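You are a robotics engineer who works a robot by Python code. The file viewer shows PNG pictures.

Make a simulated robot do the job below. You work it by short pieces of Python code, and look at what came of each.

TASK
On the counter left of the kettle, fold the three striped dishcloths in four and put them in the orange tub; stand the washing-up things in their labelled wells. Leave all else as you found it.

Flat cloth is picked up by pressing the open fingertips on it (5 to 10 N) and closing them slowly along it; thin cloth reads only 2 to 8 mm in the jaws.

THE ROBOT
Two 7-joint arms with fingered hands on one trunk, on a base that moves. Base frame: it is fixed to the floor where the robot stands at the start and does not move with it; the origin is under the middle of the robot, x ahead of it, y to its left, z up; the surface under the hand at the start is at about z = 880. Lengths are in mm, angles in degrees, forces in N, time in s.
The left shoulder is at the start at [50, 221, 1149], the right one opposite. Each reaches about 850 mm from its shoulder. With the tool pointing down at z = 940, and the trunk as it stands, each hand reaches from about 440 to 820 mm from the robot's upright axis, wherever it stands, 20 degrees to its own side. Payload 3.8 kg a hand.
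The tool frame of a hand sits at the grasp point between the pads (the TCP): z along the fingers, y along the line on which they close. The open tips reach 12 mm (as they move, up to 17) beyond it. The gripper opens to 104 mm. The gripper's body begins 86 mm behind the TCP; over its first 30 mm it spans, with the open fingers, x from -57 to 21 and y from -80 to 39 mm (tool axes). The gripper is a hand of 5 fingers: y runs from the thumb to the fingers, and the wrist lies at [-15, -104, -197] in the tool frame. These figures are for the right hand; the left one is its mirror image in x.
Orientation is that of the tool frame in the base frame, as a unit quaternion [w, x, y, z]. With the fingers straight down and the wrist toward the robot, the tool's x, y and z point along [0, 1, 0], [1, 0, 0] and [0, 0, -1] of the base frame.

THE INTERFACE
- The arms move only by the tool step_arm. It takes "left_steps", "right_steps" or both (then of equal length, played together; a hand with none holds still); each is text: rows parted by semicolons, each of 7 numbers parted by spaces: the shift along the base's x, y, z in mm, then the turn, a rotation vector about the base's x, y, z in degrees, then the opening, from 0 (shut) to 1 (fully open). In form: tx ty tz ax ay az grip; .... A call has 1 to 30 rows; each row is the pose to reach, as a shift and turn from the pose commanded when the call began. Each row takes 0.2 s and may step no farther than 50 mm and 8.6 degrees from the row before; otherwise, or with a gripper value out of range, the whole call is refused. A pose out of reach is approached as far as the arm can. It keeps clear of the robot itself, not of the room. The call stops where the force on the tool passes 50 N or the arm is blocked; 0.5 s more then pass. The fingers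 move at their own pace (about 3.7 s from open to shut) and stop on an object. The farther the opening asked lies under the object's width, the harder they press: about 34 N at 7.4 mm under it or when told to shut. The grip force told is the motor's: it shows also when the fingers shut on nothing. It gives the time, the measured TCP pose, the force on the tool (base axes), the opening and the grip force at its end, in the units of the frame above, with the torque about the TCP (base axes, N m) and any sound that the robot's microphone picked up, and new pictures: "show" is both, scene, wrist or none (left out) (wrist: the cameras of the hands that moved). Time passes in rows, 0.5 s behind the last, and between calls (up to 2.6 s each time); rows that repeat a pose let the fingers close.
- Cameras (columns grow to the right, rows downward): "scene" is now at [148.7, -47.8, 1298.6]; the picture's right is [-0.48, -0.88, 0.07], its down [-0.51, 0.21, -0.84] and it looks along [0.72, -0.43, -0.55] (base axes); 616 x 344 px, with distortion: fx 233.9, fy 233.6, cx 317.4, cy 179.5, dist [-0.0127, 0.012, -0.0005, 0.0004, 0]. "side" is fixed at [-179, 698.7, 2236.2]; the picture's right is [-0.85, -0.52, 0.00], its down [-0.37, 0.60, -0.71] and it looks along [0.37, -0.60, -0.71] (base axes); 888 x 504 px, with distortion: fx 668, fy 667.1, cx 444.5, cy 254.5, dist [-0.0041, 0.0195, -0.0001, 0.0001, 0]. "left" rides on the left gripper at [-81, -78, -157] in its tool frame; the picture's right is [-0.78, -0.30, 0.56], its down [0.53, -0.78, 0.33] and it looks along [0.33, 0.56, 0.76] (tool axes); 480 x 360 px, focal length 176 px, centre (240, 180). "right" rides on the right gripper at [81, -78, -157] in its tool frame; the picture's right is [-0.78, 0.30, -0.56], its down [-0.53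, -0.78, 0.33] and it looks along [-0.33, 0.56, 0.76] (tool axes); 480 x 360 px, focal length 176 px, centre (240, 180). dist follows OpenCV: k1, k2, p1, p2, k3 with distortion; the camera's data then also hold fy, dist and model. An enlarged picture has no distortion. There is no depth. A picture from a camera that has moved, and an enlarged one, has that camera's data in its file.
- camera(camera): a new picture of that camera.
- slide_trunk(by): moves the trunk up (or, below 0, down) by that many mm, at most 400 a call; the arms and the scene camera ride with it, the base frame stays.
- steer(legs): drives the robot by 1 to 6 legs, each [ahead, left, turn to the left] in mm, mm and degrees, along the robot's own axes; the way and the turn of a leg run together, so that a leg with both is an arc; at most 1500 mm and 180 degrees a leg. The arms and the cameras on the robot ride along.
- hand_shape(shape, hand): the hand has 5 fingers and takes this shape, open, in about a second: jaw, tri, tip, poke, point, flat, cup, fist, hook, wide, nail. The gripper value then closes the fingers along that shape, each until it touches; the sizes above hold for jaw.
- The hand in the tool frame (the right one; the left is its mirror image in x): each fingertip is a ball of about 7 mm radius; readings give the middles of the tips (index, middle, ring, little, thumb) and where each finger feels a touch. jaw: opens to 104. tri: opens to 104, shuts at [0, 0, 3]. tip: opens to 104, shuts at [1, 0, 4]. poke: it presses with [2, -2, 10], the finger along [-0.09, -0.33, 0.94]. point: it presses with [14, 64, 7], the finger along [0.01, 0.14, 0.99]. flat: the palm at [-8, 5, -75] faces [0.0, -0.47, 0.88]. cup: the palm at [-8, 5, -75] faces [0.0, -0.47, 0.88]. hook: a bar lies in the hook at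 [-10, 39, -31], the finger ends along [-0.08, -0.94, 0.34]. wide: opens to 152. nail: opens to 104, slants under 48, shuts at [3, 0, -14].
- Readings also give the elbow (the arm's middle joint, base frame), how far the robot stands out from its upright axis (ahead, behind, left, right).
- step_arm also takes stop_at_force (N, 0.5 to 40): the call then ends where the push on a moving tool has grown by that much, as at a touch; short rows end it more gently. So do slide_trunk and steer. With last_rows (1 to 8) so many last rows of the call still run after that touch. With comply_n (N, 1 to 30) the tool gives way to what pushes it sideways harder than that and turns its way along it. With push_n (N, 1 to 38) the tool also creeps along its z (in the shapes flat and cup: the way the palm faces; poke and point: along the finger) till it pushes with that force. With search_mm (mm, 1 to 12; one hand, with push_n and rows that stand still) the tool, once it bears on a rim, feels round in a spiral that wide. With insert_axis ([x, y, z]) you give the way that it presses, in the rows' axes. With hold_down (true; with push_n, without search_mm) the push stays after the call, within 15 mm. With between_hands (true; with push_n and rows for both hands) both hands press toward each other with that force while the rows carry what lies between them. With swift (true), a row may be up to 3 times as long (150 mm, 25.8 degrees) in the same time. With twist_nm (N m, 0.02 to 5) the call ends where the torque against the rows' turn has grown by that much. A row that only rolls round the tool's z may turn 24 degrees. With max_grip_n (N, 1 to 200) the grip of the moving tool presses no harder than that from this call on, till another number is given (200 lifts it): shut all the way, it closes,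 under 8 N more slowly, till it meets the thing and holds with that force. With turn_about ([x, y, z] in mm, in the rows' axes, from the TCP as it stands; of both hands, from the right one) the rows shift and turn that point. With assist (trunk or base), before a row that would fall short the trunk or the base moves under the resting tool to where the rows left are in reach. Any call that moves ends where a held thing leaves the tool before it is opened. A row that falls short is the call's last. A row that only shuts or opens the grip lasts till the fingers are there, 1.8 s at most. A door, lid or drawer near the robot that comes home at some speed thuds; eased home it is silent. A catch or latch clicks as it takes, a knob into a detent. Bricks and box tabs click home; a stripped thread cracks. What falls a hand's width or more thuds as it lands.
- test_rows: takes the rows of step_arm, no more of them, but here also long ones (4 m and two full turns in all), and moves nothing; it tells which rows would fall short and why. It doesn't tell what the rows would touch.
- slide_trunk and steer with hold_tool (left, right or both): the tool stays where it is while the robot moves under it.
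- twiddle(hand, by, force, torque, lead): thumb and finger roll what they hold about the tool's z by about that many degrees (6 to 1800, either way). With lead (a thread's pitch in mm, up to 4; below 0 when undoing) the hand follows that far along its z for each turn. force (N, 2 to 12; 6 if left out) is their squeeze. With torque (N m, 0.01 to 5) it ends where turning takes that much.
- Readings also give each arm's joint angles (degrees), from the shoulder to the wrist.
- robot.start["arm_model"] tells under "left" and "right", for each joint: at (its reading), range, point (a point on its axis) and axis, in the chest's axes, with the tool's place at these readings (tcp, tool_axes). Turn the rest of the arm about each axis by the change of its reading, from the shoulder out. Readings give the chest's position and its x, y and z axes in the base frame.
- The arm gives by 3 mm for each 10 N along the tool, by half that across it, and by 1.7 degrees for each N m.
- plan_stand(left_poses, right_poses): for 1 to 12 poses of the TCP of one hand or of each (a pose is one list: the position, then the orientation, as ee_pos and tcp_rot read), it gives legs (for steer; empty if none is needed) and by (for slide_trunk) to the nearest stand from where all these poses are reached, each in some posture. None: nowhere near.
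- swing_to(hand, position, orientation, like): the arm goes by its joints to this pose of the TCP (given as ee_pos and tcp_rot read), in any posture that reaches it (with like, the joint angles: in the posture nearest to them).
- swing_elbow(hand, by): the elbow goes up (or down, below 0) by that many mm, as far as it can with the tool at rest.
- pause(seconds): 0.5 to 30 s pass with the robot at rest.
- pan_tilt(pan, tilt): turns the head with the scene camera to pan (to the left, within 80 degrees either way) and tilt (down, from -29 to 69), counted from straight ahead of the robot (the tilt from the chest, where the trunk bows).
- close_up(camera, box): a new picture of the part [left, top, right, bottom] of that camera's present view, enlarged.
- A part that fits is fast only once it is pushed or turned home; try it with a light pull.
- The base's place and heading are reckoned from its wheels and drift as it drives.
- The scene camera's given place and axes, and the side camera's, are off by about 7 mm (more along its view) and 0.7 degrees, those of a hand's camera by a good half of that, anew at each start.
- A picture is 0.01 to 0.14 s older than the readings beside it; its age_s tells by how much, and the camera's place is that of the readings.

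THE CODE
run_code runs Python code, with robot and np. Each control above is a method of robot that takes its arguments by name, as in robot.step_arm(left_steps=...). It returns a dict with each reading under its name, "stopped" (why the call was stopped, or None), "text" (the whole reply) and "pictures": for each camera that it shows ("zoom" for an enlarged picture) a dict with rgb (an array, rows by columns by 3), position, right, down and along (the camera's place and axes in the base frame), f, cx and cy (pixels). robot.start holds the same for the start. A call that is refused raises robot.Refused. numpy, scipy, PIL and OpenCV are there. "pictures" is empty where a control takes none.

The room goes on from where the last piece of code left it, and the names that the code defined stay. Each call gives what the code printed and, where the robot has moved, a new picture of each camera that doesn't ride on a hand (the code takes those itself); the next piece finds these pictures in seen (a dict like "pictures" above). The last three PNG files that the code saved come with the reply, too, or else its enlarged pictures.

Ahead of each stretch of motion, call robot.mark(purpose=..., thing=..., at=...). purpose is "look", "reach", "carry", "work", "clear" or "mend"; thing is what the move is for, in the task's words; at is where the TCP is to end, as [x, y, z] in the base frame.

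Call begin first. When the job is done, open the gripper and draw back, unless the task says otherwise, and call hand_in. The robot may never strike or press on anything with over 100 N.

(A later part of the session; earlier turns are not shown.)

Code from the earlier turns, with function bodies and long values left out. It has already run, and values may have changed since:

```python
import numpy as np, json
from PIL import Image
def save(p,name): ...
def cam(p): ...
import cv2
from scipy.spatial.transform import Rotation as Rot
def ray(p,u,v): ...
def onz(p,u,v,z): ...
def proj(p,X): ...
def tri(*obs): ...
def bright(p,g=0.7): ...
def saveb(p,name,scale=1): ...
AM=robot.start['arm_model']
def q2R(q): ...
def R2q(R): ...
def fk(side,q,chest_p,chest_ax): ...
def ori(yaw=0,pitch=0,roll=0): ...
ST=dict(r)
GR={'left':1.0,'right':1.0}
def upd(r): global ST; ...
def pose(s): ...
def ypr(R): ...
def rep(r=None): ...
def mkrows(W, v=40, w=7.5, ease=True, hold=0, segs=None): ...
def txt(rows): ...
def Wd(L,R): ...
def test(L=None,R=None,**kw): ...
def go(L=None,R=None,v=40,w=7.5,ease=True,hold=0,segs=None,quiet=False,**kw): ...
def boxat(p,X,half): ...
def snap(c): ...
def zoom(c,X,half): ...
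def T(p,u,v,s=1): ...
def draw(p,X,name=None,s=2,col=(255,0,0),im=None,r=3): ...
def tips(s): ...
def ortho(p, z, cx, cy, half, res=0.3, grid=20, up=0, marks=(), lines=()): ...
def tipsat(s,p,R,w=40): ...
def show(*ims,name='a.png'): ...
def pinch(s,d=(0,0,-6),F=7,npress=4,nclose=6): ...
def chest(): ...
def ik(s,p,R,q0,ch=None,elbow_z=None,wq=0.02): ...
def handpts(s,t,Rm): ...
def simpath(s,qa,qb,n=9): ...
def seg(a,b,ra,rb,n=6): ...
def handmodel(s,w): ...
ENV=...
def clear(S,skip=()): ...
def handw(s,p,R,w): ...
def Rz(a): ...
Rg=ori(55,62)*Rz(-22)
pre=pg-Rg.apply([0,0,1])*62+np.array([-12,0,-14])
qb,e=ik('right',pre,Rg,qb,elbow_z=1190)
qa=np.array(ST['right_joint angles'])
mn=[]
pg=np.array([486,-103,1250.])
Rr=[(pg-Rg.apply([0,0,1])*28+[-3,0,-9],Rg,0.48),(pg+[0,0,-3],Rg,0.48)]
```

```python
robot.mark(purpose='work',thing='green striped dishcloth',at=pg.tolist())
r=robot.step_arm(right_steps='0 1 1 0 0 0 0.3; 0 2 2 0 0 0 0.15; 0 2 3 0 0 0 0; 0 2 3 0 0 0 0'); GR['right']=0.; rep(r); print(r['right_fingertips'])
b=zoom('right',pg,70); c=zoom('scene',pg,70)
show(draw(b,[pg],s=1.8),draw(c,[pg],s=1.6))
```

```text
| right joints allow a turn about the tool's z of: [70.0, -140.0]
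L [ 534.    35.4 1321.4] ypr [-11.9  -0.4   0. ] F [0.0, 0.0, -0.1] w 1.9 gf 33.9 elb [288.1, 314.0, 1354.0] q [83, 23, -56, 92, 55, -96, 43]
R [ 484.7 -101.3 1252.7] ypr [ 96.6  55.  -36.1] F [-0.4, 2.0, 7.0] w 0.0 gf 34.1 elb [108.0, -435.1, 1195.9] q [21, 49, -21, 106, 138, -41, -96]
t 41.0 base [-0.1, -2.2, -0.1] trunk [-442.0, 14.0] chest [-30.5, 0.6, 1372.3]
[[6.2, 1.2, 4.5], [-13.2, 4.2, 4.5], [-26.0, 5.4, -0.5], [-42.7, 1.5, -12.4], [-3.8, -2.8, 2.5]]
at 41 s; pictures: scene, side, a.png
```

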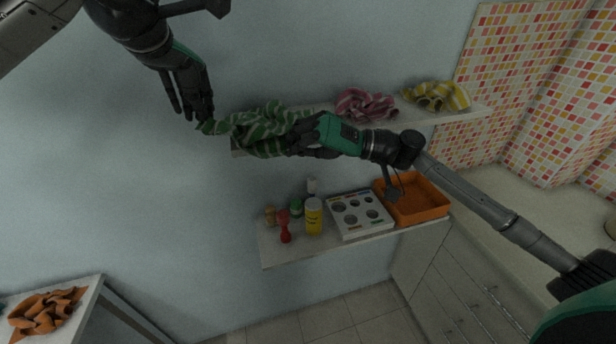

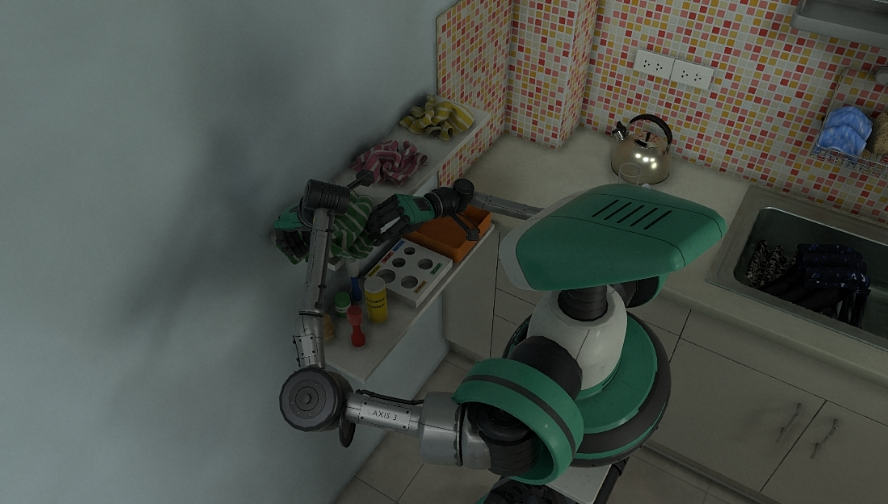

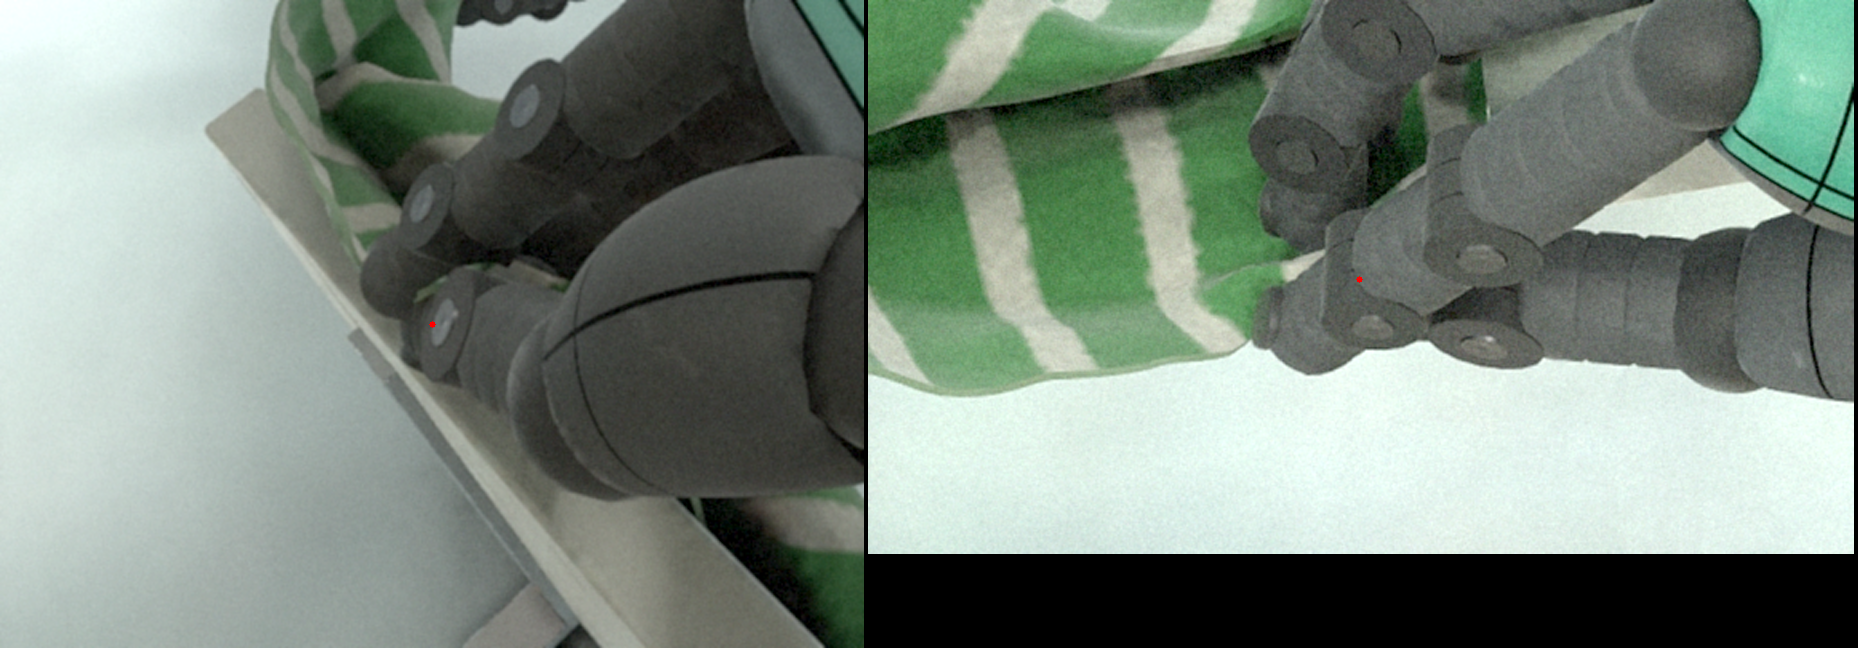

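```python
L=[([530,30,1335],ori(-14),0),([505,5,1385],ori(-22,12),0),([480,-5,1420],ori(-25,18),0)]
Rr=[([482,-108,1280],Rg,0),([485,-160,1360],ori(45,35)*Rz(-8),0),([480,-195,1420],ori(32,20),0)]
if test(L,Rr,v=25):
    robot.mark(purpose='carry',thing='green striped dishcloth',at=[480,-195,1420])
    r=go(L,Rr,v=25)
    c=zoom('scene',[490,-100,1330],220); d=zoom('side',[490,-100,1330],220); b=snap('right'); a=snap('left')
    show(bright(c),bright(d)); show(draw(a,tips('left')),draw(b,tips('right')),name='b.png')
```

```text
12 rows: every row is in reach
  | left joints allow a turn about the tool's z of: [130.0, -150.0]
  | right joints allow a turn about the tool's z of: [180.0, -160.0]
L [ 481.4   -5.2 1419.8] ypr [-24.8  17.8  -0. ] F [0.2, -0.6, -0.2] w 1.9 gf 33.8 elb [285.1, 325.0, 1370.0] q [86, 25, -49, 107, 54, -91, 42]
R [ 481.8 -196.1 1418. ] ypr [31.6 19.9  0.5] F [-0.1, 0.6, 0.3] w 0.0 gf 34.1 elb [153.8, -477.0, 1373.0] q [82, 65, -46, 112, 87, -70, 15]
t 43.9 base [-0.1, -2.2, -0.1] trunk [-442.0, 14.0] chest [-29.6, 0.1, 1371.9]
at 44 s; pictures: scene, side, a.png, b.png
```

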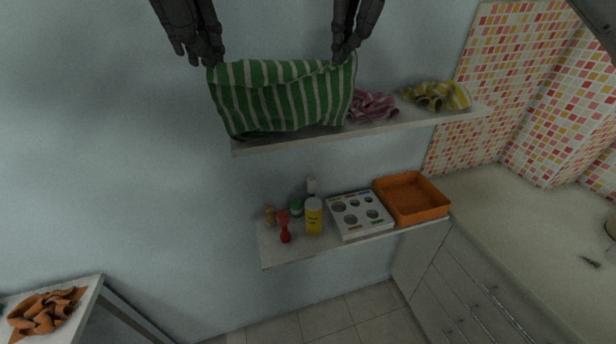

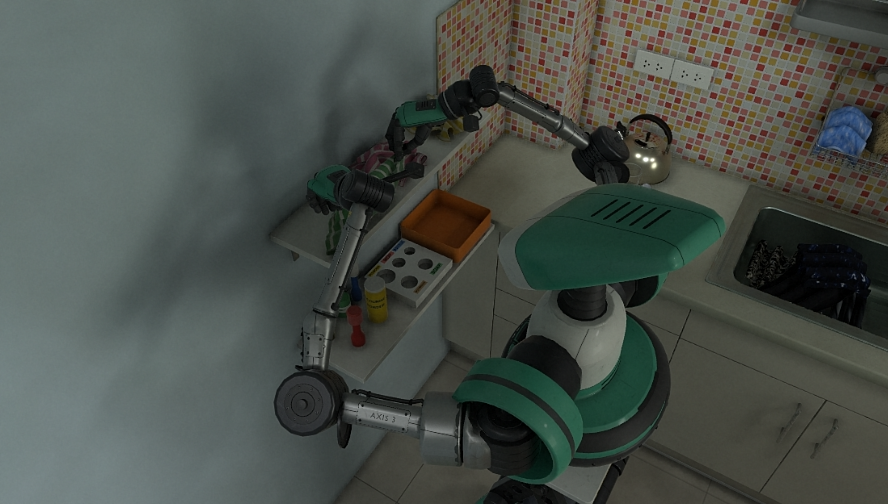

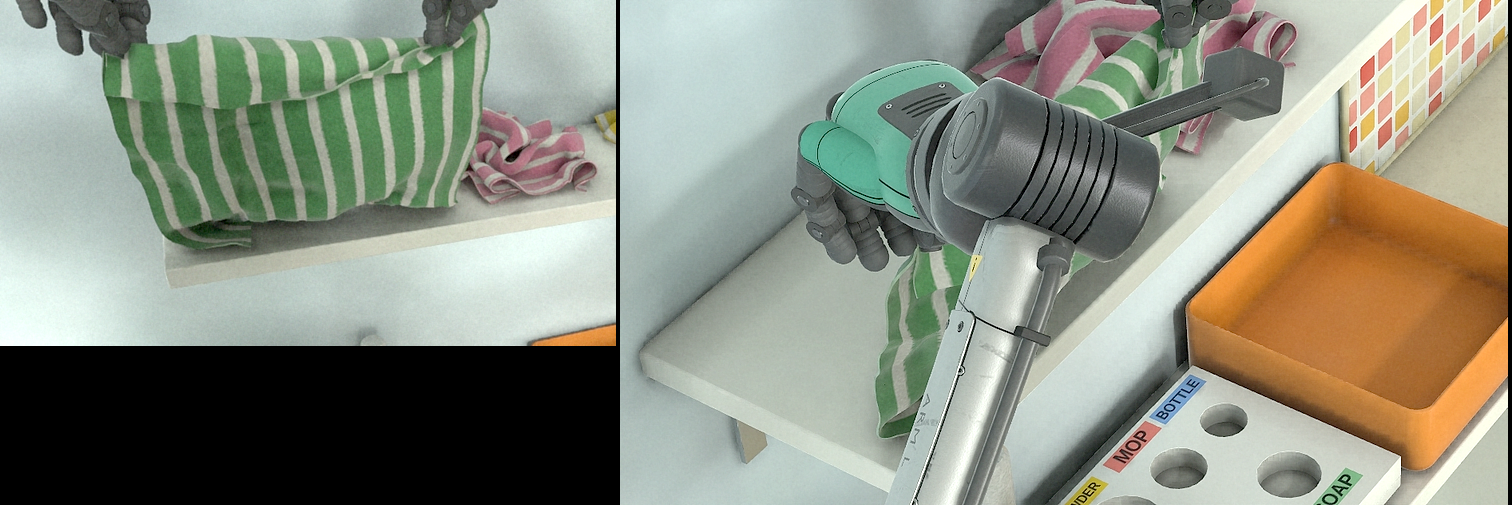

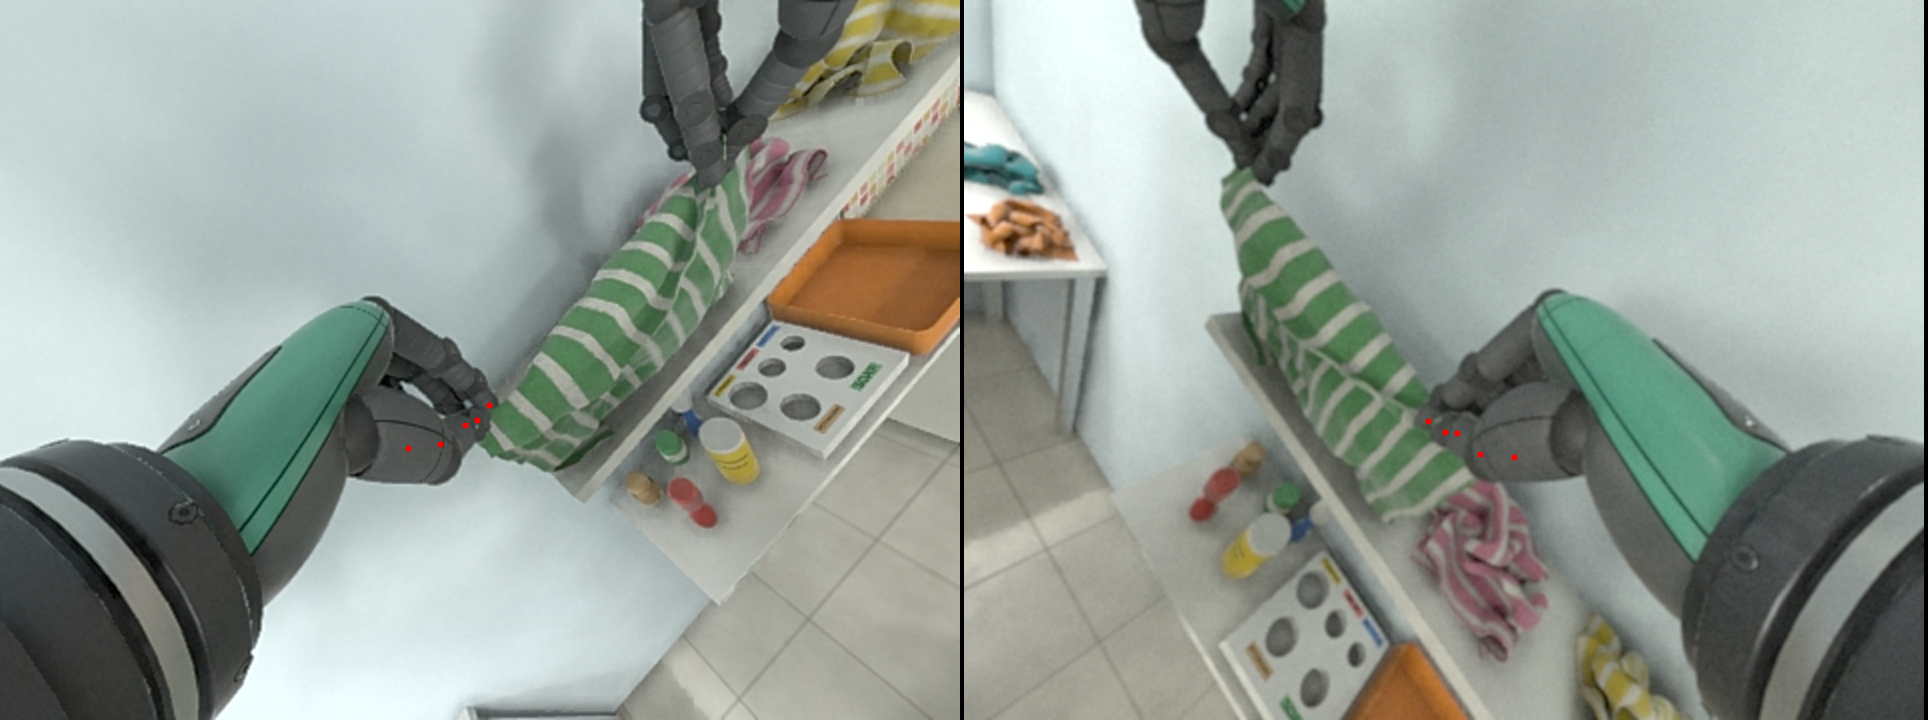

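```python
def chest_at(x,y,hd,zc):
    u=np.clip((1372-zc)/218,0,1.5); off=-30+40.6*u; pit=8*u
    Rc=Rot.from_euler('z',hd,degrees=True)*Rot.from_euler('y',pit,degrees=True)
    return np.array([x,y,zc])+Rot.from_euler('z',hd,degrees=True).apply([off,0,0]), Rc.as_matrix().T
def armS(s,q,ch):
    P,t,Rm=fk(s,q,*ch)
    return np.array(seg(P[1],P[3],55,50,5)+[(*P[3],62)]+seg(P[3],P[5],45,32,7)+[(*P[5],48)])
QL=np.array([60,30,-30,90,50,-70,30.]); QR=np.array([50,45,-15,95,85,-60,0.])
def margin(s,q):
    rg=np.array(AM[s]['range']); return np.minimum(q-rg[:,0],rg[:,1]-q).min()
keys=[('left',[300,-645,1085],ori(-45,10)),('right',[300,-848,1105],ori(0,10)),
      ('left',[425,-645,980],ori(-40,10)),('right',[425,-848,1000],ori(0,10)),
      ('left',[335,-645,892],ori(-40,0)),('right',[315,-848,892],ori(0,0)),
      ('left',[360,-635,872],ori(-85,70)),('left',[360,-845,895],ori(-90,-15)),
      ('left',[600,-536,1060],ori(-20,60)),('left',[530,-536,900],ori(-15,30))]
for st_ in [(40,-270,-40,1372),(40,-270,-40,1270),(60,-270,-50,1270),(60,-270,-50,1160),(20,-270,-45,1220)]:
    ch=chest_at(*st_); print(st_)
    for s,p,R in keys:
        q,e=ik(s,np.array(p,float),R,QL if s=='left' else QR,ch)
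        P=fk(s,q,*ch)[0]
        print('   ',s[0],p,'err %.0f'%e,'d %.0f'%np.linalg.norm(P[5]-P[1]),'mrg %.0f'%margin(s,q),q.round(0),'elb',P[3].round(0),list(clear(armS(s,q,ch)).items())[0])
```

```text
(40, -270, -40, 1372)
    l [300, -645, 1085] err 0 d 445 mrg 23 [ 46.   4. -70. 100.   2. -92.  67.] elb [ 354. -252. 1177.] ('ushelf', (102, 5))
    r [300, -848, 1105] err 0 d 499 mrg 55 [ 38.  48. -28.  85.  78. -60. -29.] elb [-118. -700. 1227.] ('kettle', (205, 13))
    l [425, -645, 980] err 0 d 509 mrg 32 [ 40.   9. -62.  82.  -2. -70.  64.] elb [ 354. -217. 1155.] ('ushelf', (112, 5))
    r [425, -848, 1000] err 0 d 599 mrg 41 [ 52.  21. -35.  43.  72. -49. -47.] elb [  29. -665. 1221.] ('kettle', (150, 13))
    l [335, -645, 892] err 0 d 545 mrg 23 [ 36.  -0. -68.  69.  -1. -69.  69.] elb [ 309. -244. 1142.] ('ushelf', (158, 5))
    r [315, -848, 892] err 0 d 590 mrg 47 [ 40.  29. -37.  49.  72. -49. -49.] elb [ -33. -662. 1184.] ('glass', (87, 13))
    l [360, -635, 872] err 8 d 623 mrg 9 [ 29.  -7. -60.  11.  19.  69.  11.] elb [ 266. -249. 1127.] ('lshelf', (71, 13))
    l [360, -845, 895] err 101 d 621 mrg 2 [ 61. -21. -90.  19.  67. -27.  -2.] elb [ 280. -356. 1246.] ('ushelf', (160, 13))
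    l [600, -536, 1060] err 0 d 500 mrg 37 [ 41.  29. -76.  84. -52. -78. 107.] elb [ 404. -134. 1174.] ('ushelf', (59, 5))
    l [530, -536, 900] err 0 d 534 mrg 40 [ 33.  17. -71.  73. -32. -74. 102.] elb [ 354. -165. 1136.] ('tubF', (101, 13))
(40, -270, -40, 1270)
    l [300, -645, 1085] err 0 d 419 mrg 9 [  61.    2.  -66.  107.   12. -106.   66.] elb [ 385. -295. 1118.] ('ushelf', (109, 5))
    r [300, -848, 1105] err 0 d 473 mrg 44 [ 49.  52. -24.  92.  79. -71. -21.] elb [-108. -727. 1153.] ('kettle', (205, 13))
    l [425, -645, 980] err 0 d 458 mrg 30 [ 50.  12. -60.  96.   5. -85.  60.] elb [ 395. -233. 1075.] ('powder', (91, 5))
    r [425, -848, 1000] err 0 d 555 mrg 54 [ 57.  31. -36.  65.  69. -59. -29.] elb [   4. -703. 1130.] ('kettle', (150, 13))
    l [335, -645, 892] err 0 d 485 mrg 27 [ 44.   4. -67.  89.   5. -86.  67.] elb [ 352. -251. 1051.] ('powder', (127, 5))
    r [315, -848, 892] err 0 d 530 mrg 57 [ 41.  42. -36.  75.  70. -58. -31.] elb [ -75. -699. 1100.] ('glass', (87, 13))
    l [360, -635, 872] err 0 d 540 mrg 40 [ 18.  17. -54.  71.  22.  40.   2.] elb [ 312. -125.  995.] ('lshelf', (69, 13))
    l [360, -845, 895] err 65 d 619 mrg 2 [ 75. -21. -90.  24.  75. -40.  -1.] elb [ 309. -380. 1184.] ('ushelf', (142, 5))
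    l [600, -536, 1060] err 0 d 428 mrg 36 [ 42.  34. -63. 104. -48. -79.  89.] elb [ 424. -118. 1074.] ('powder', (60, 5))
    l [530, -536, 900] err 0 d 457 mrg 30 [ 35.  24. -64.  97. -28. -85.  87.] elb [ 385. -146. 1038.] ('powder', (83, 5))
(60, -270, -50, 1270)
    l [300, -645, 1085] err 0 d 389 mrg 2 [  59.    8.  -63.  114.   10. -113.   70.] elb [ 419. -329. 1110.] ('ushelf', (95, 5))
    r [300, -848, 1105] err 0 d 499 mrg 41 [ 58.  40. -32.  85.  77. -74. -25.] elb [ -94. -703. 1150.] ('kettle', (205, 13))
    l [425, -645, 980] err 0 d 419 mrg 23 [ 45.  21. -56. 107.   3. -92.  65.] elb [ 438. -248. 1067.] ('powder', (57, 5))
    r [425, -848, 1000] err 0 d 580 mrg 41 [ 63.  18. -40.  54.  69. -60. -36.] elb [  19. -676. 1143.] ('kettle', (150, 13))
    l [335, -645, 892] err 0 d 454 mrg 23 [ 40.  12. -64.  98.   3. -92.  72.] elb [ 394. -267. 1042.] ('powder', (94, 5))
    r [315, -848, 892] err 0 d 554 mrg 53 [ 50.  30. -41.  65.  68. -61. -37.] elb [ -58. -673. 1100.] ('glass', (87, 13))
    l [360, -635, 872] err 0 d 513 mrg 44 [  6.  21. -44.  80.  24.  39.  -5.] elb [ 337. -120.  990.] ('lshelf', (69, 13))
    l [360, -845, 895] err 35 d 623 mrg 2 [ 77. -21. -86.  13.  77. -46.  -5.] elb [ 308. -427. 1192.] ('ushelf', (141, 5))
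    l [600, -536, 1060] err 0 d 386 mrg 27 [ 34.  45. -59. 115. -48. -88.  89.] elb [ 475. -126. 1083.] ('powder', (27, 5))
    l [530, -536, 900] err 0 d 421 mrg 22 [ 29.  33. -60. 106. -29. -93.  91.] elb [ 434. -155. 1041.] ('powder', (36, 5))
(60, -270, -50, 1160)
    l [300, -645, 1085] err 0 d 390 mrg 2 [  98.   13.  -72.  114.   48. -113.   89.] elb [ 477. -363. 1167.] ('ushelf', (17, 5))
    r [300, -848, 1105] err 0 d 495 mrg 30 [ 74.  39. -30.  86.  79. -85. -18.] elb [ -66. -734. 1083.] ('counter', (144, 5))
    l [425, -645, 980] err 0 d 386 mrg 8 [  60.   20.  -53.  115.   13. -107.   63.] elb [ 471. -295.  997.] ('holder', (23, 5))
    r [425, -848, 1000] err 0 d 553 mrg 44 [ 74.  22. -39.  66.  69. -71. -25.] elb [  19. -710. 1062.] ('counter', (123, 5))
    l [335, -645, 892] err 0 d 406 mrg 6 [  53.   12.  -61.  110.   11. -109.   71.] elb [ 427. -310.  961.] ('holder', (13, 5))
    r [315, -848, 892] err 0 d 509 mrg 43 [ 58.  37. -39.  82.  69. -72. -25.] elb [ -70. -707. 1014.] ('counter', (75, 5))
    l [360, -635, 872] err 0 d 411 mrg 35 [ -0.  24. -33. 109.  22.  19.  -7.] elb [333. -87. 881.] ('lshelf', (69, 13))
    l [360, -845, 895] err 12 d 622 mrg 2 [ 92. -21. -86.  16.  84. -62.  -3.] elb [ 327. -450. 1132.] ('ushelf', (146, 5))
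    l [600, -536, 1060] err 0 d 323 mrg 15 [ 40.  46. -47. 129. -40. -91.  72.] elb [ 497. -145.  981.] ('powder', (-31, 5))
    l [530, -536, 900] err 0 d 348 mrg 10 [  38.   36.  -54.  123.  -23. -105.   79.] elb [ 468. -173.  947.] ('powder', (-2, 5))
(20, -270, -45, 1220)
    l [300, -645, 1085] err 0 d 400 mrg 2 [  67.    6.  -59.  111.   17. -113.   65.] elb [ 396. -323. 1090.] ('ushelf', (124, 5))
    r [300, -848, 1105] err 0 d 497 mrg 37 [ 64.  42. -30.  85.  76. -78. -19.] elb [ -91. -730. 1120.] ('counter', (181, 5))
    l [425, -645, 980] err 0 d 429 mrg 22 [ 54.  19. -55. 104.  10. -93.  59.] elb [ 411. -248. 1040.] ('powder', (70, 5))
    r [425, -848, 1000] err 0 d 572 mrg 44 [ 68.  21. -39.  57.  68. -63. -29.] elb [  10. -699. 1110.] ('kettle', (150, 13))
    l [335, -645, 892] err 0 d 449 mrg 21 [ 48.  11. -62.  99.   9. -94.  66.] elb [ 371. -265. 1010.] ('holder', (87, 5))
    r [315, -848, 892] err 0 d 535 mrg 50 [ 53.  35. -39.  72.  67. -65. -28.] elb [ -75. -701. 1063.] ('glass', (87, 13))
    l [360, -635, 872] err 0 d 488 mrg 48 [ 13.  25. -45.  88.  24.  31.  -0.] elb [ 317. -104.  948.] ('lshelf', (69, 13))
    l [360, -845, 895] err 41 d 622 mrg 2 [ 84. -21. -89.  16.  83. -49.  -7.] elb [ 291. -415. 1163.] ('ushelf', (166, 5))
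    l [600, -536, 1060] err 0 d 390 mrg 30 [ 40.  41. -52. 114. -43. -79.  82.] elb [ 430. -120. 1032.] ('powder', (39, 5))
    l [530, -536, 900] err 0 d 414 mrg 25 [ 35.  32. -56. 108. -24. -90.  82.] elb [ 399. -147.  998.] ('powder', (67, 5))
at 44 s; pictures: none, as the robot has not moved
```

```python
L=[([450,-3,1425],ori(-22,18),0),([400,0,1410],ori(-18,18),0)]
Rr=[([450,-200,1432],ori(30,20),0),([410,-202,1424],ori(28,18),0)]
if test(L,Rr,v=25):
    robot.mark(purpose='carry',thing='green striped dishcloth',at=[410,-202,1424])
    r=go(L,Rr,v=22)
    c=zoom('scene',[405,-100,1320],220); d=zoom('side',[405,-100,1310],260); b=snap('right'); a=snap('left')
    show(cv2.resize(bright(c),None,fx=1.5,fy=1.5),bright(d)); show(draw(a,tips('left')),draw(b,tips('right')),name='b.png')
```

```text
5 rows: every row is in reach
  | left joints allow a turn about the tool's z of: [210.0, -140.0]
  | right joints allow a turn about the tool's z of: [170.0, -180.0]
L [ 398.7   -0.7 1409.5] ypr [-18.2  18.2   0.2] F [0.3, -3.1, 0.2] w 1.9 gf 34.5 elb [280.1, 337.0, 1384.0] q [88, 28, -52, 124, 55, -103, 60]
R [ 409.4 -200.8 1424.1] ypr [27.8 18.3  0. ] F [0.1, 2.5, -0.2] w 0.0 gf 34.3 elb [108.1, -498.0, 1386.0] q [85, 75, -44, 125, 91, -74, 25]
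t 45.7 base [-0.1, -2.2, -0.1] trunk [-442.0, 14.0] chest [-29.8, -0.0, 1372.4]
at 46 s; pictures: scene, side, a.png, b.png
```

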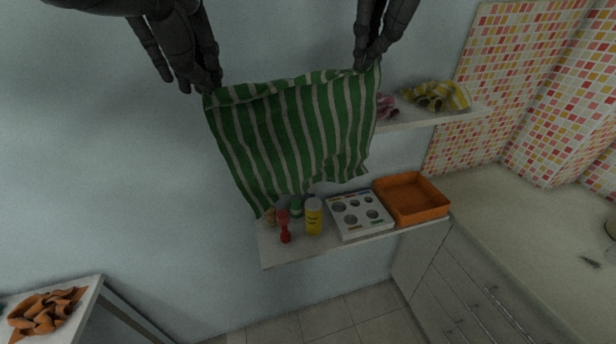

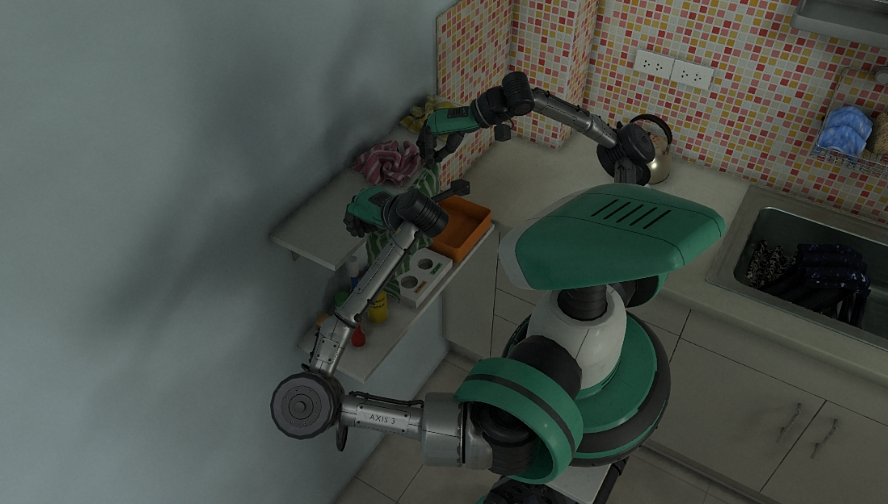

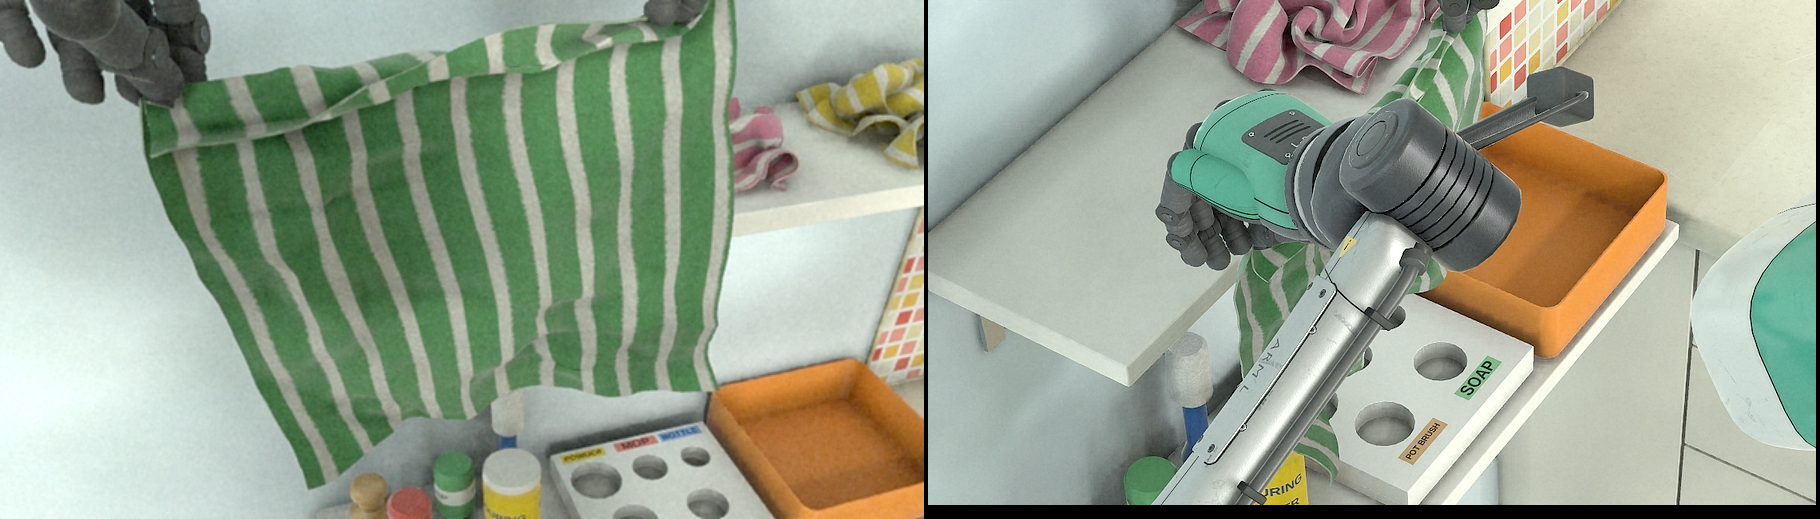

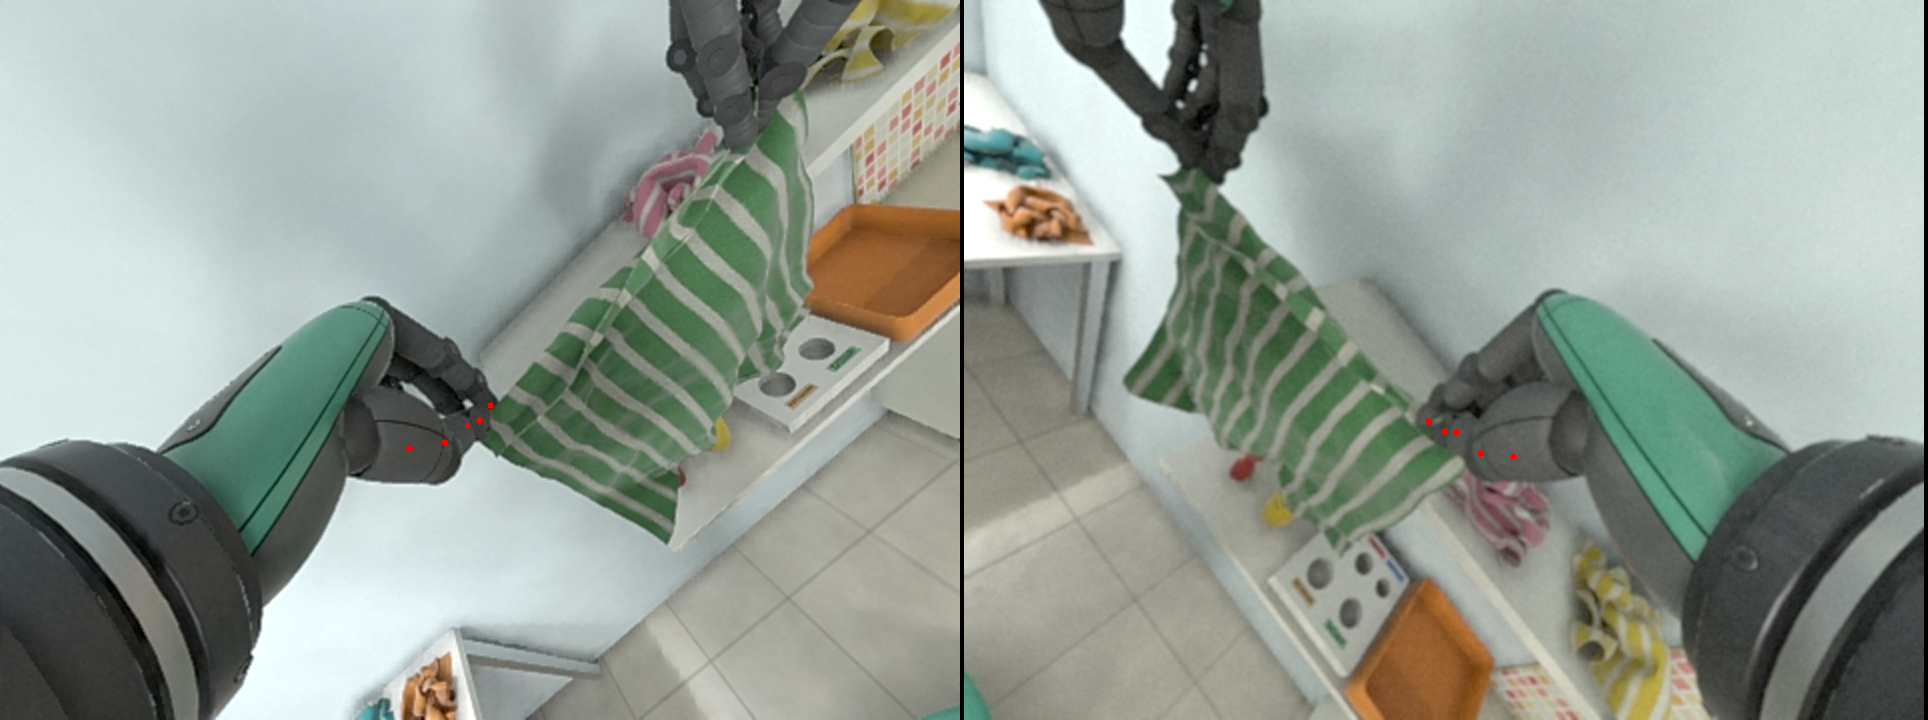

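```python
print('D',tri(T(c,307,489,1.5),T(a,670,544,2),T(b,1124-964,383,2),T(d,1335-928,483)))
print('C',tri(T(c,718,390,1.5),T(a,783,364,2),T(b,1340-964,550,2)))
print('A',tri(T(c,150,157,1.5),T(a,497,457,2),T(b,1157-964,175,2)))
def leg_to(x,y,hd):
    bx,by,bh=ST['robot x, y, heading']; dh=hd-bh; dh=(dh+180)%360-180
    d=Rot.from_euler('z',-bh,degrees=True).apply([x-bx,y-by,0])[:2]
    th=np.radians(dh)
    if abs(th)<1e-4: return [float(d[0]),float(d[1]),float(dh)]
    M=np.array([[np.sin(th),-(1-np.cos(th))],[1-np.cos(th),np.sin(th)]])/th
    u=np.linalg.solve(M,d); return [round(float(u[0]),1),round(float(u[1]),1),round(float(dh),1)]
print(leg_to(40,-270,-42))
```

```text
D (array([ 377.5,  -12.9, 1211.9]), [8.7, 10.1, 2.6, 3.5])
C (array([ 439.4, -245.8, 1171.9]), [31.2, 29.8, 15.5])
A (array([ 390.7,   12.8, 1393.2]), [5.5, 6.6, 1.6])
[136.6, -240.9, -41.9]
at 46 s; pictures: none, as the robot has not moved
```

```python
robot.mark(purpose='carry',thing='green striped dishcloth',at=[335,-540,1350])
r=robot.steer(legs=[leg_to(40,-270,-42)]); rep(r)
r=robot.slide_trunk(by=-70); rep(r)
r=robot.pan_tilt(pan=-14,tilt=42); upd(r); S3=r['pictures']['scene']
Image.fromarray(bright(S3)).resize((1540,860),Image.LANCZOS).save('a.png')
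```

```text
L [ 338.5 -530.2 1409.4] ypr [-59.4  18.3   0.2] F [-1.6, -2.0, 0.3] w 1.9 gf 33.9 elb [471.0, -195.8, 1383.0] q [88, 28, -51, 124, 55, -103, 60]
R [ 213.3 -688.5 1422.5] ypr [-13.2  18.2  -0. ] F [0.8, 1.4, -0.2] w 0.0 gf 34.1 elb [-209.0, -710.9, 1384.9] q [85, 75, -44, 125, 91, -74, 25]
t 49.2 base [39.9, -267.5, -41.4] trunk [-442.0, 14.0] chest [15.3, -247.3, 1372.2]
L [ 339.7 -529.8 1340.7] ypr [-59.5  18.4   0.1] F [-1.3, -1.3, -0.1] w 1.9 gf 34.5 elb [459.7, -235.0, 1270.0] q [80, 20, -42, 124, 46, -112, 54]
R [ 214.7 -687.6 1353.6] ypr [-13.4  18.3   0. ] F [1.4, 1.4, 0.4] w 0.0 gf 34.1 elb [-174.1, -724.2, 1279.0] q [69, 67, -22, 125, 85, -83, 25]
t 50.7 base [40.1, -267.4, -41.4] trunk [-372.0, 84.0] chest [20.7, -250.2, 1302.1]
at 52 s; pictures: scene, side, a.png
```

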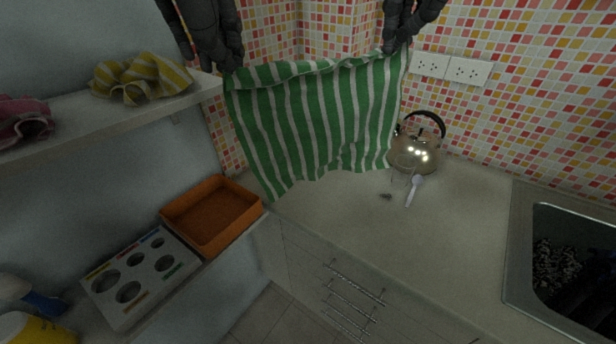

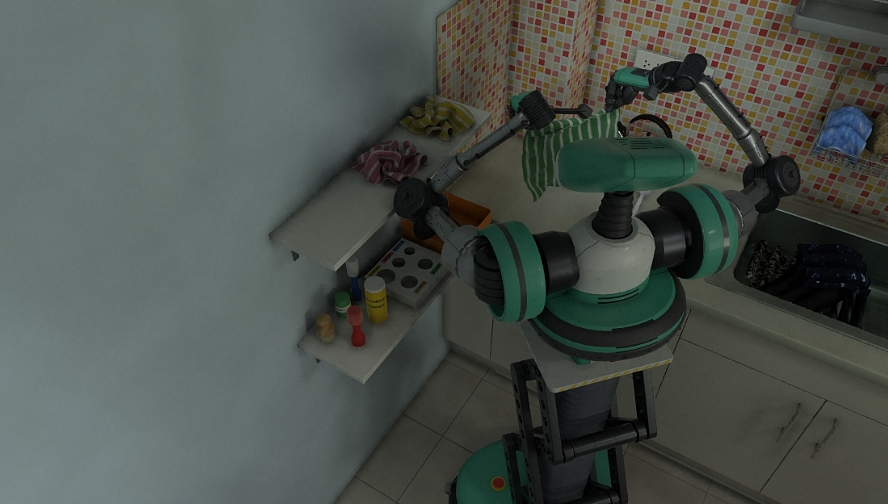

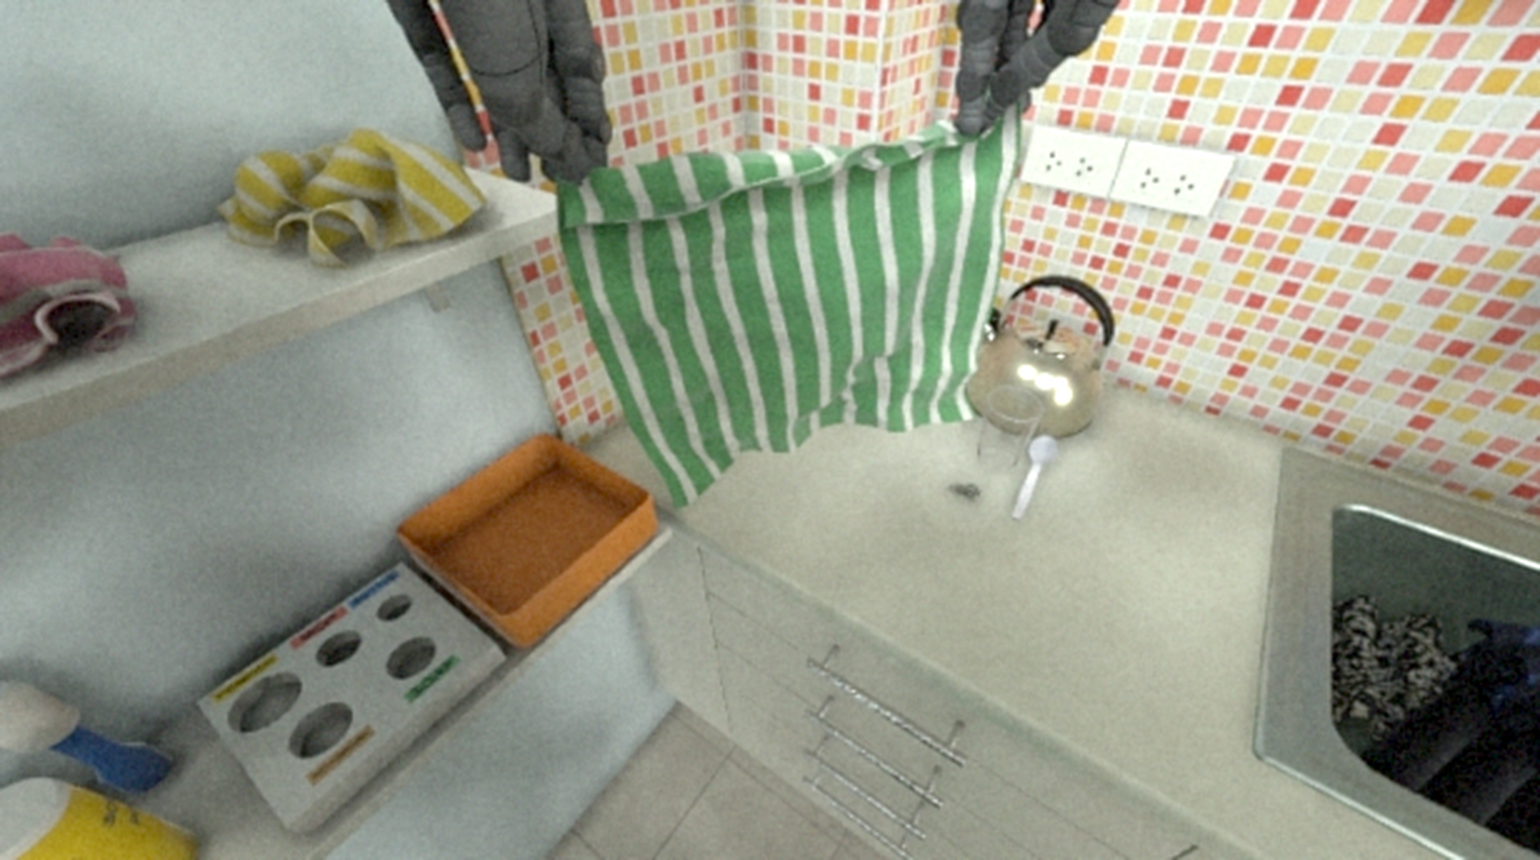

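```python
c=zoom('scene',[380,-660,877],170); a=zoom('left',[380,-660,877],230); b=zoom('right',[380,-660,877],230)
saveb(c,'a.png',2)
show(ortho(S3,877,380,-760,220,res=0.55,up=-90),ortho(snap('left'),877,380,-760,220,res=0.55,up=-90),name='b.png')
show(draw(a,[[471,-645,877],[350,-650,877]],s=1.8),draw(b,[[471,-645,877],[350,-650,877]],s=1.8),name='c.png')
```

```text
at 52 s; pictures: a.png, b.png, c.png
```

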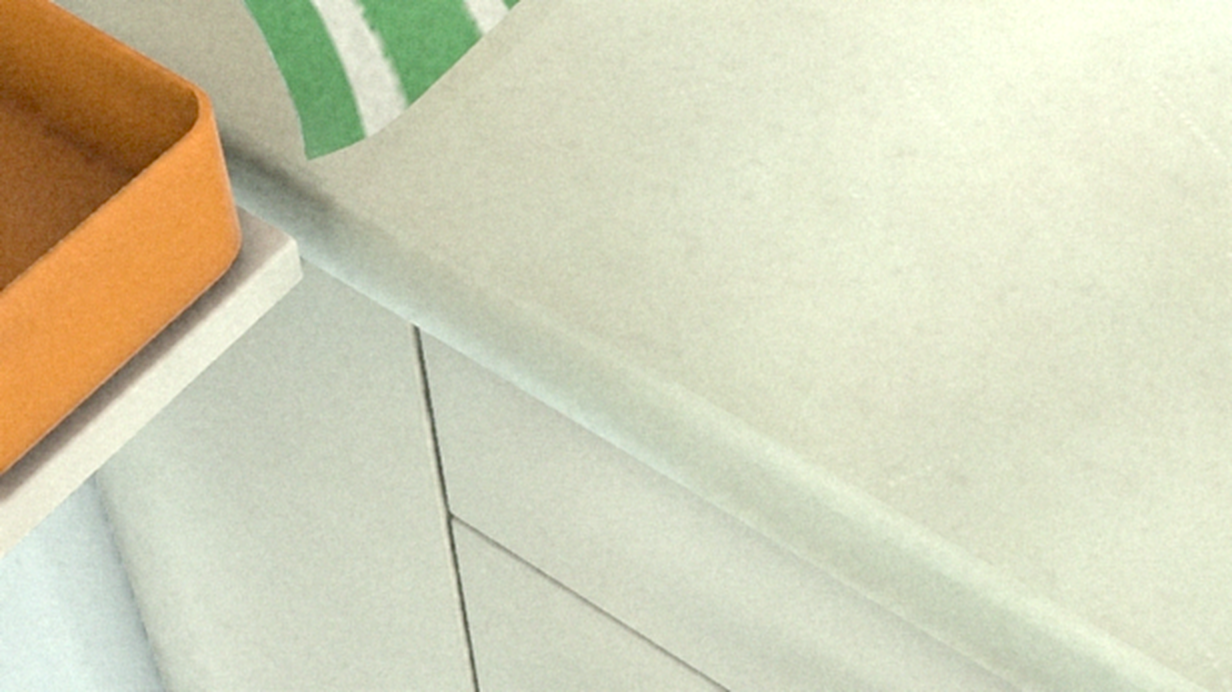

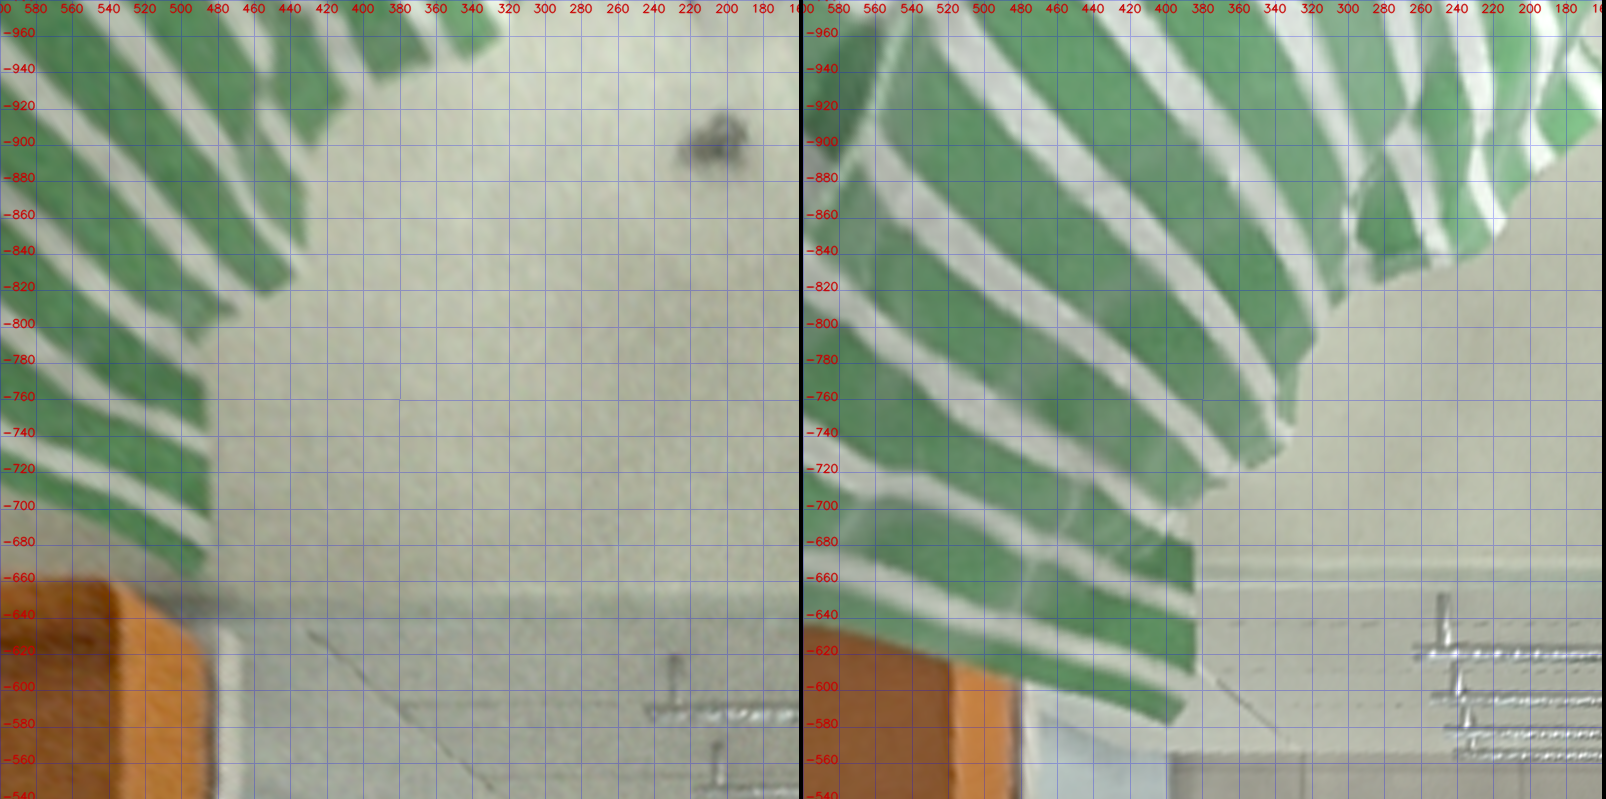

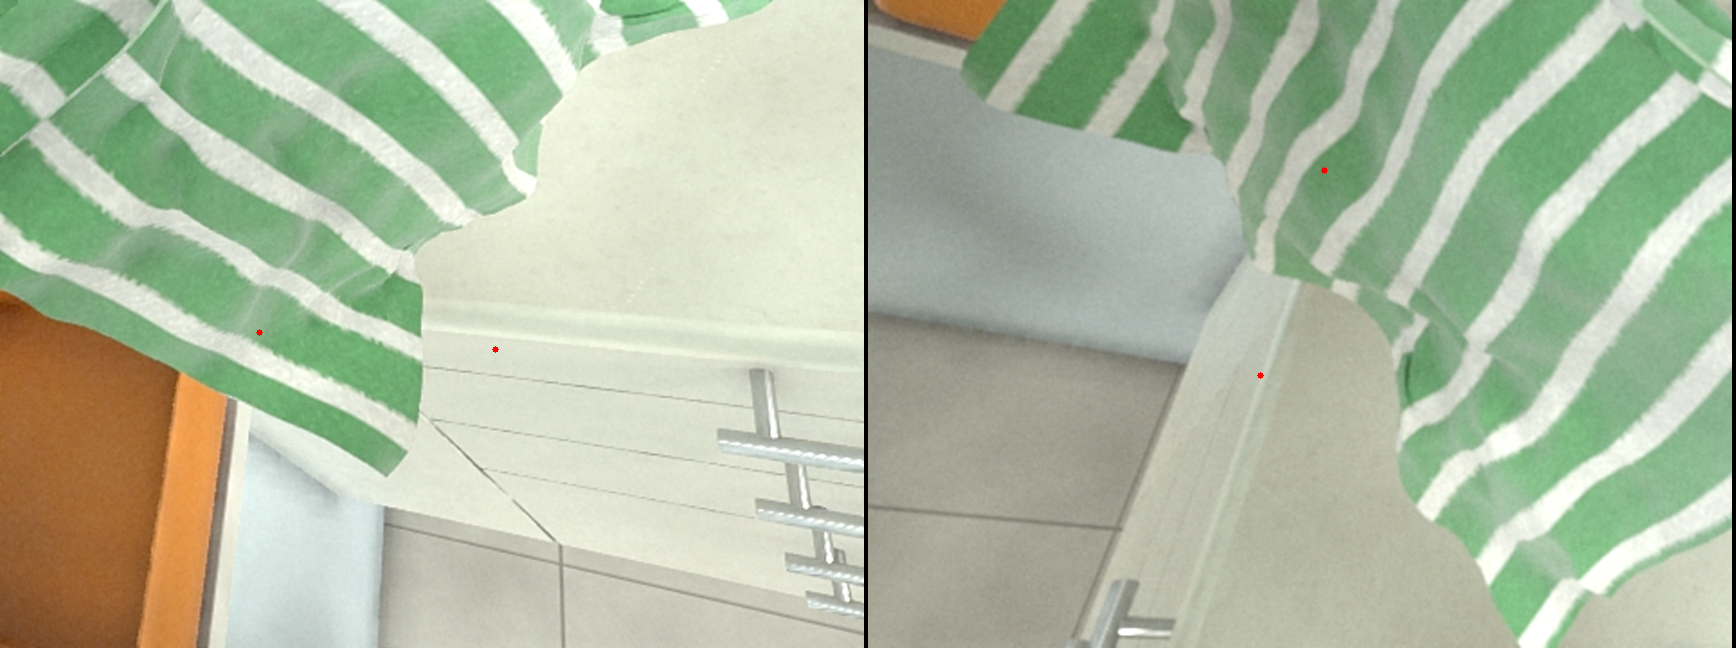

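```python
ENV['counter']=([-1500,-1300,830],[690,-660,877]); ENV['handles']=([40,-660,500],[262,-615,815])
def simrows(L=None,R=None,every=2,wd=None,**kw):
    rows=mkrows(Wd(L,R),**kw); ch=chest()
    for s,x in rows.items():
        p0,Rr_=pose(s); q=np.array(ST[s+'_joint angles']); wa={};wh={}; mm=999
        for i in list(range(0,len(x),every))+[len(x)-1]:
            p=p0+x[i,:3]; Ri=Rot.from_rotvec(x[i,3:6],degrees=True)*Rr_
            q,e=ik(s,p,Ri,q,ch); mm=min(mm,margin(s,q))
            for k,v in clear(armS(s,q,ch)).items(): wa[k]=min(wa.get(k,(999,)),(v[0],i))
            for k,v in clear(handw(s,p,Ri,x[i,6]*104)).items(): wh[k]=min(wh.get(k,(999,)),(v[0],i,v[1]))
        print(s,'arm',sorted(wa.items(),key=lambda kv:kv[1])[:2],'hand',sorted(wh.items(),key=lambda kv:kv[1])[:3],'mrg %.0f'%mm,'elb',fk(s,q,*ch)[0][3].round(0))
yl=-638; yr=yl-197
L=[([290,-600,1230],ori(-52,18),0),([262,yl,1110],ori(-45,20),0),([335,yl,1040],ori(-42,18),0),([440,yl,968],ori(-35,15),0)]
Rr=[([235,-788,1245],ori(-2,18),0),([262,yr,1125],ori(5,18),0),([335,yr,1055],ori(8,18),0),([440,yr,983],ori(10,20),0)]
test(L,Rr,v=28); simrows(L,Rr,v=28)
```

```text
20 rows: every row is in reach
left arm [('ushelf', (-14, 0)), ('powder', (121, 19))] hand [('tubF', (27, 19, 18)), ('tubR', (28, 19, 18)), ('counter', (82, 19, 36))] mrg 4 elb [ 425. -226. 1159.]
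right arm [('kettle', (125, 19)), ('glass', (126, 19))] hand [('counter', (93, 19, 36)), ('kettle', (131, 19, 64)), ('glass', (132, 19, 64))] mrg 20 elb [  25. -671. 1164.]
at 52 s; pictures: scene, side
```

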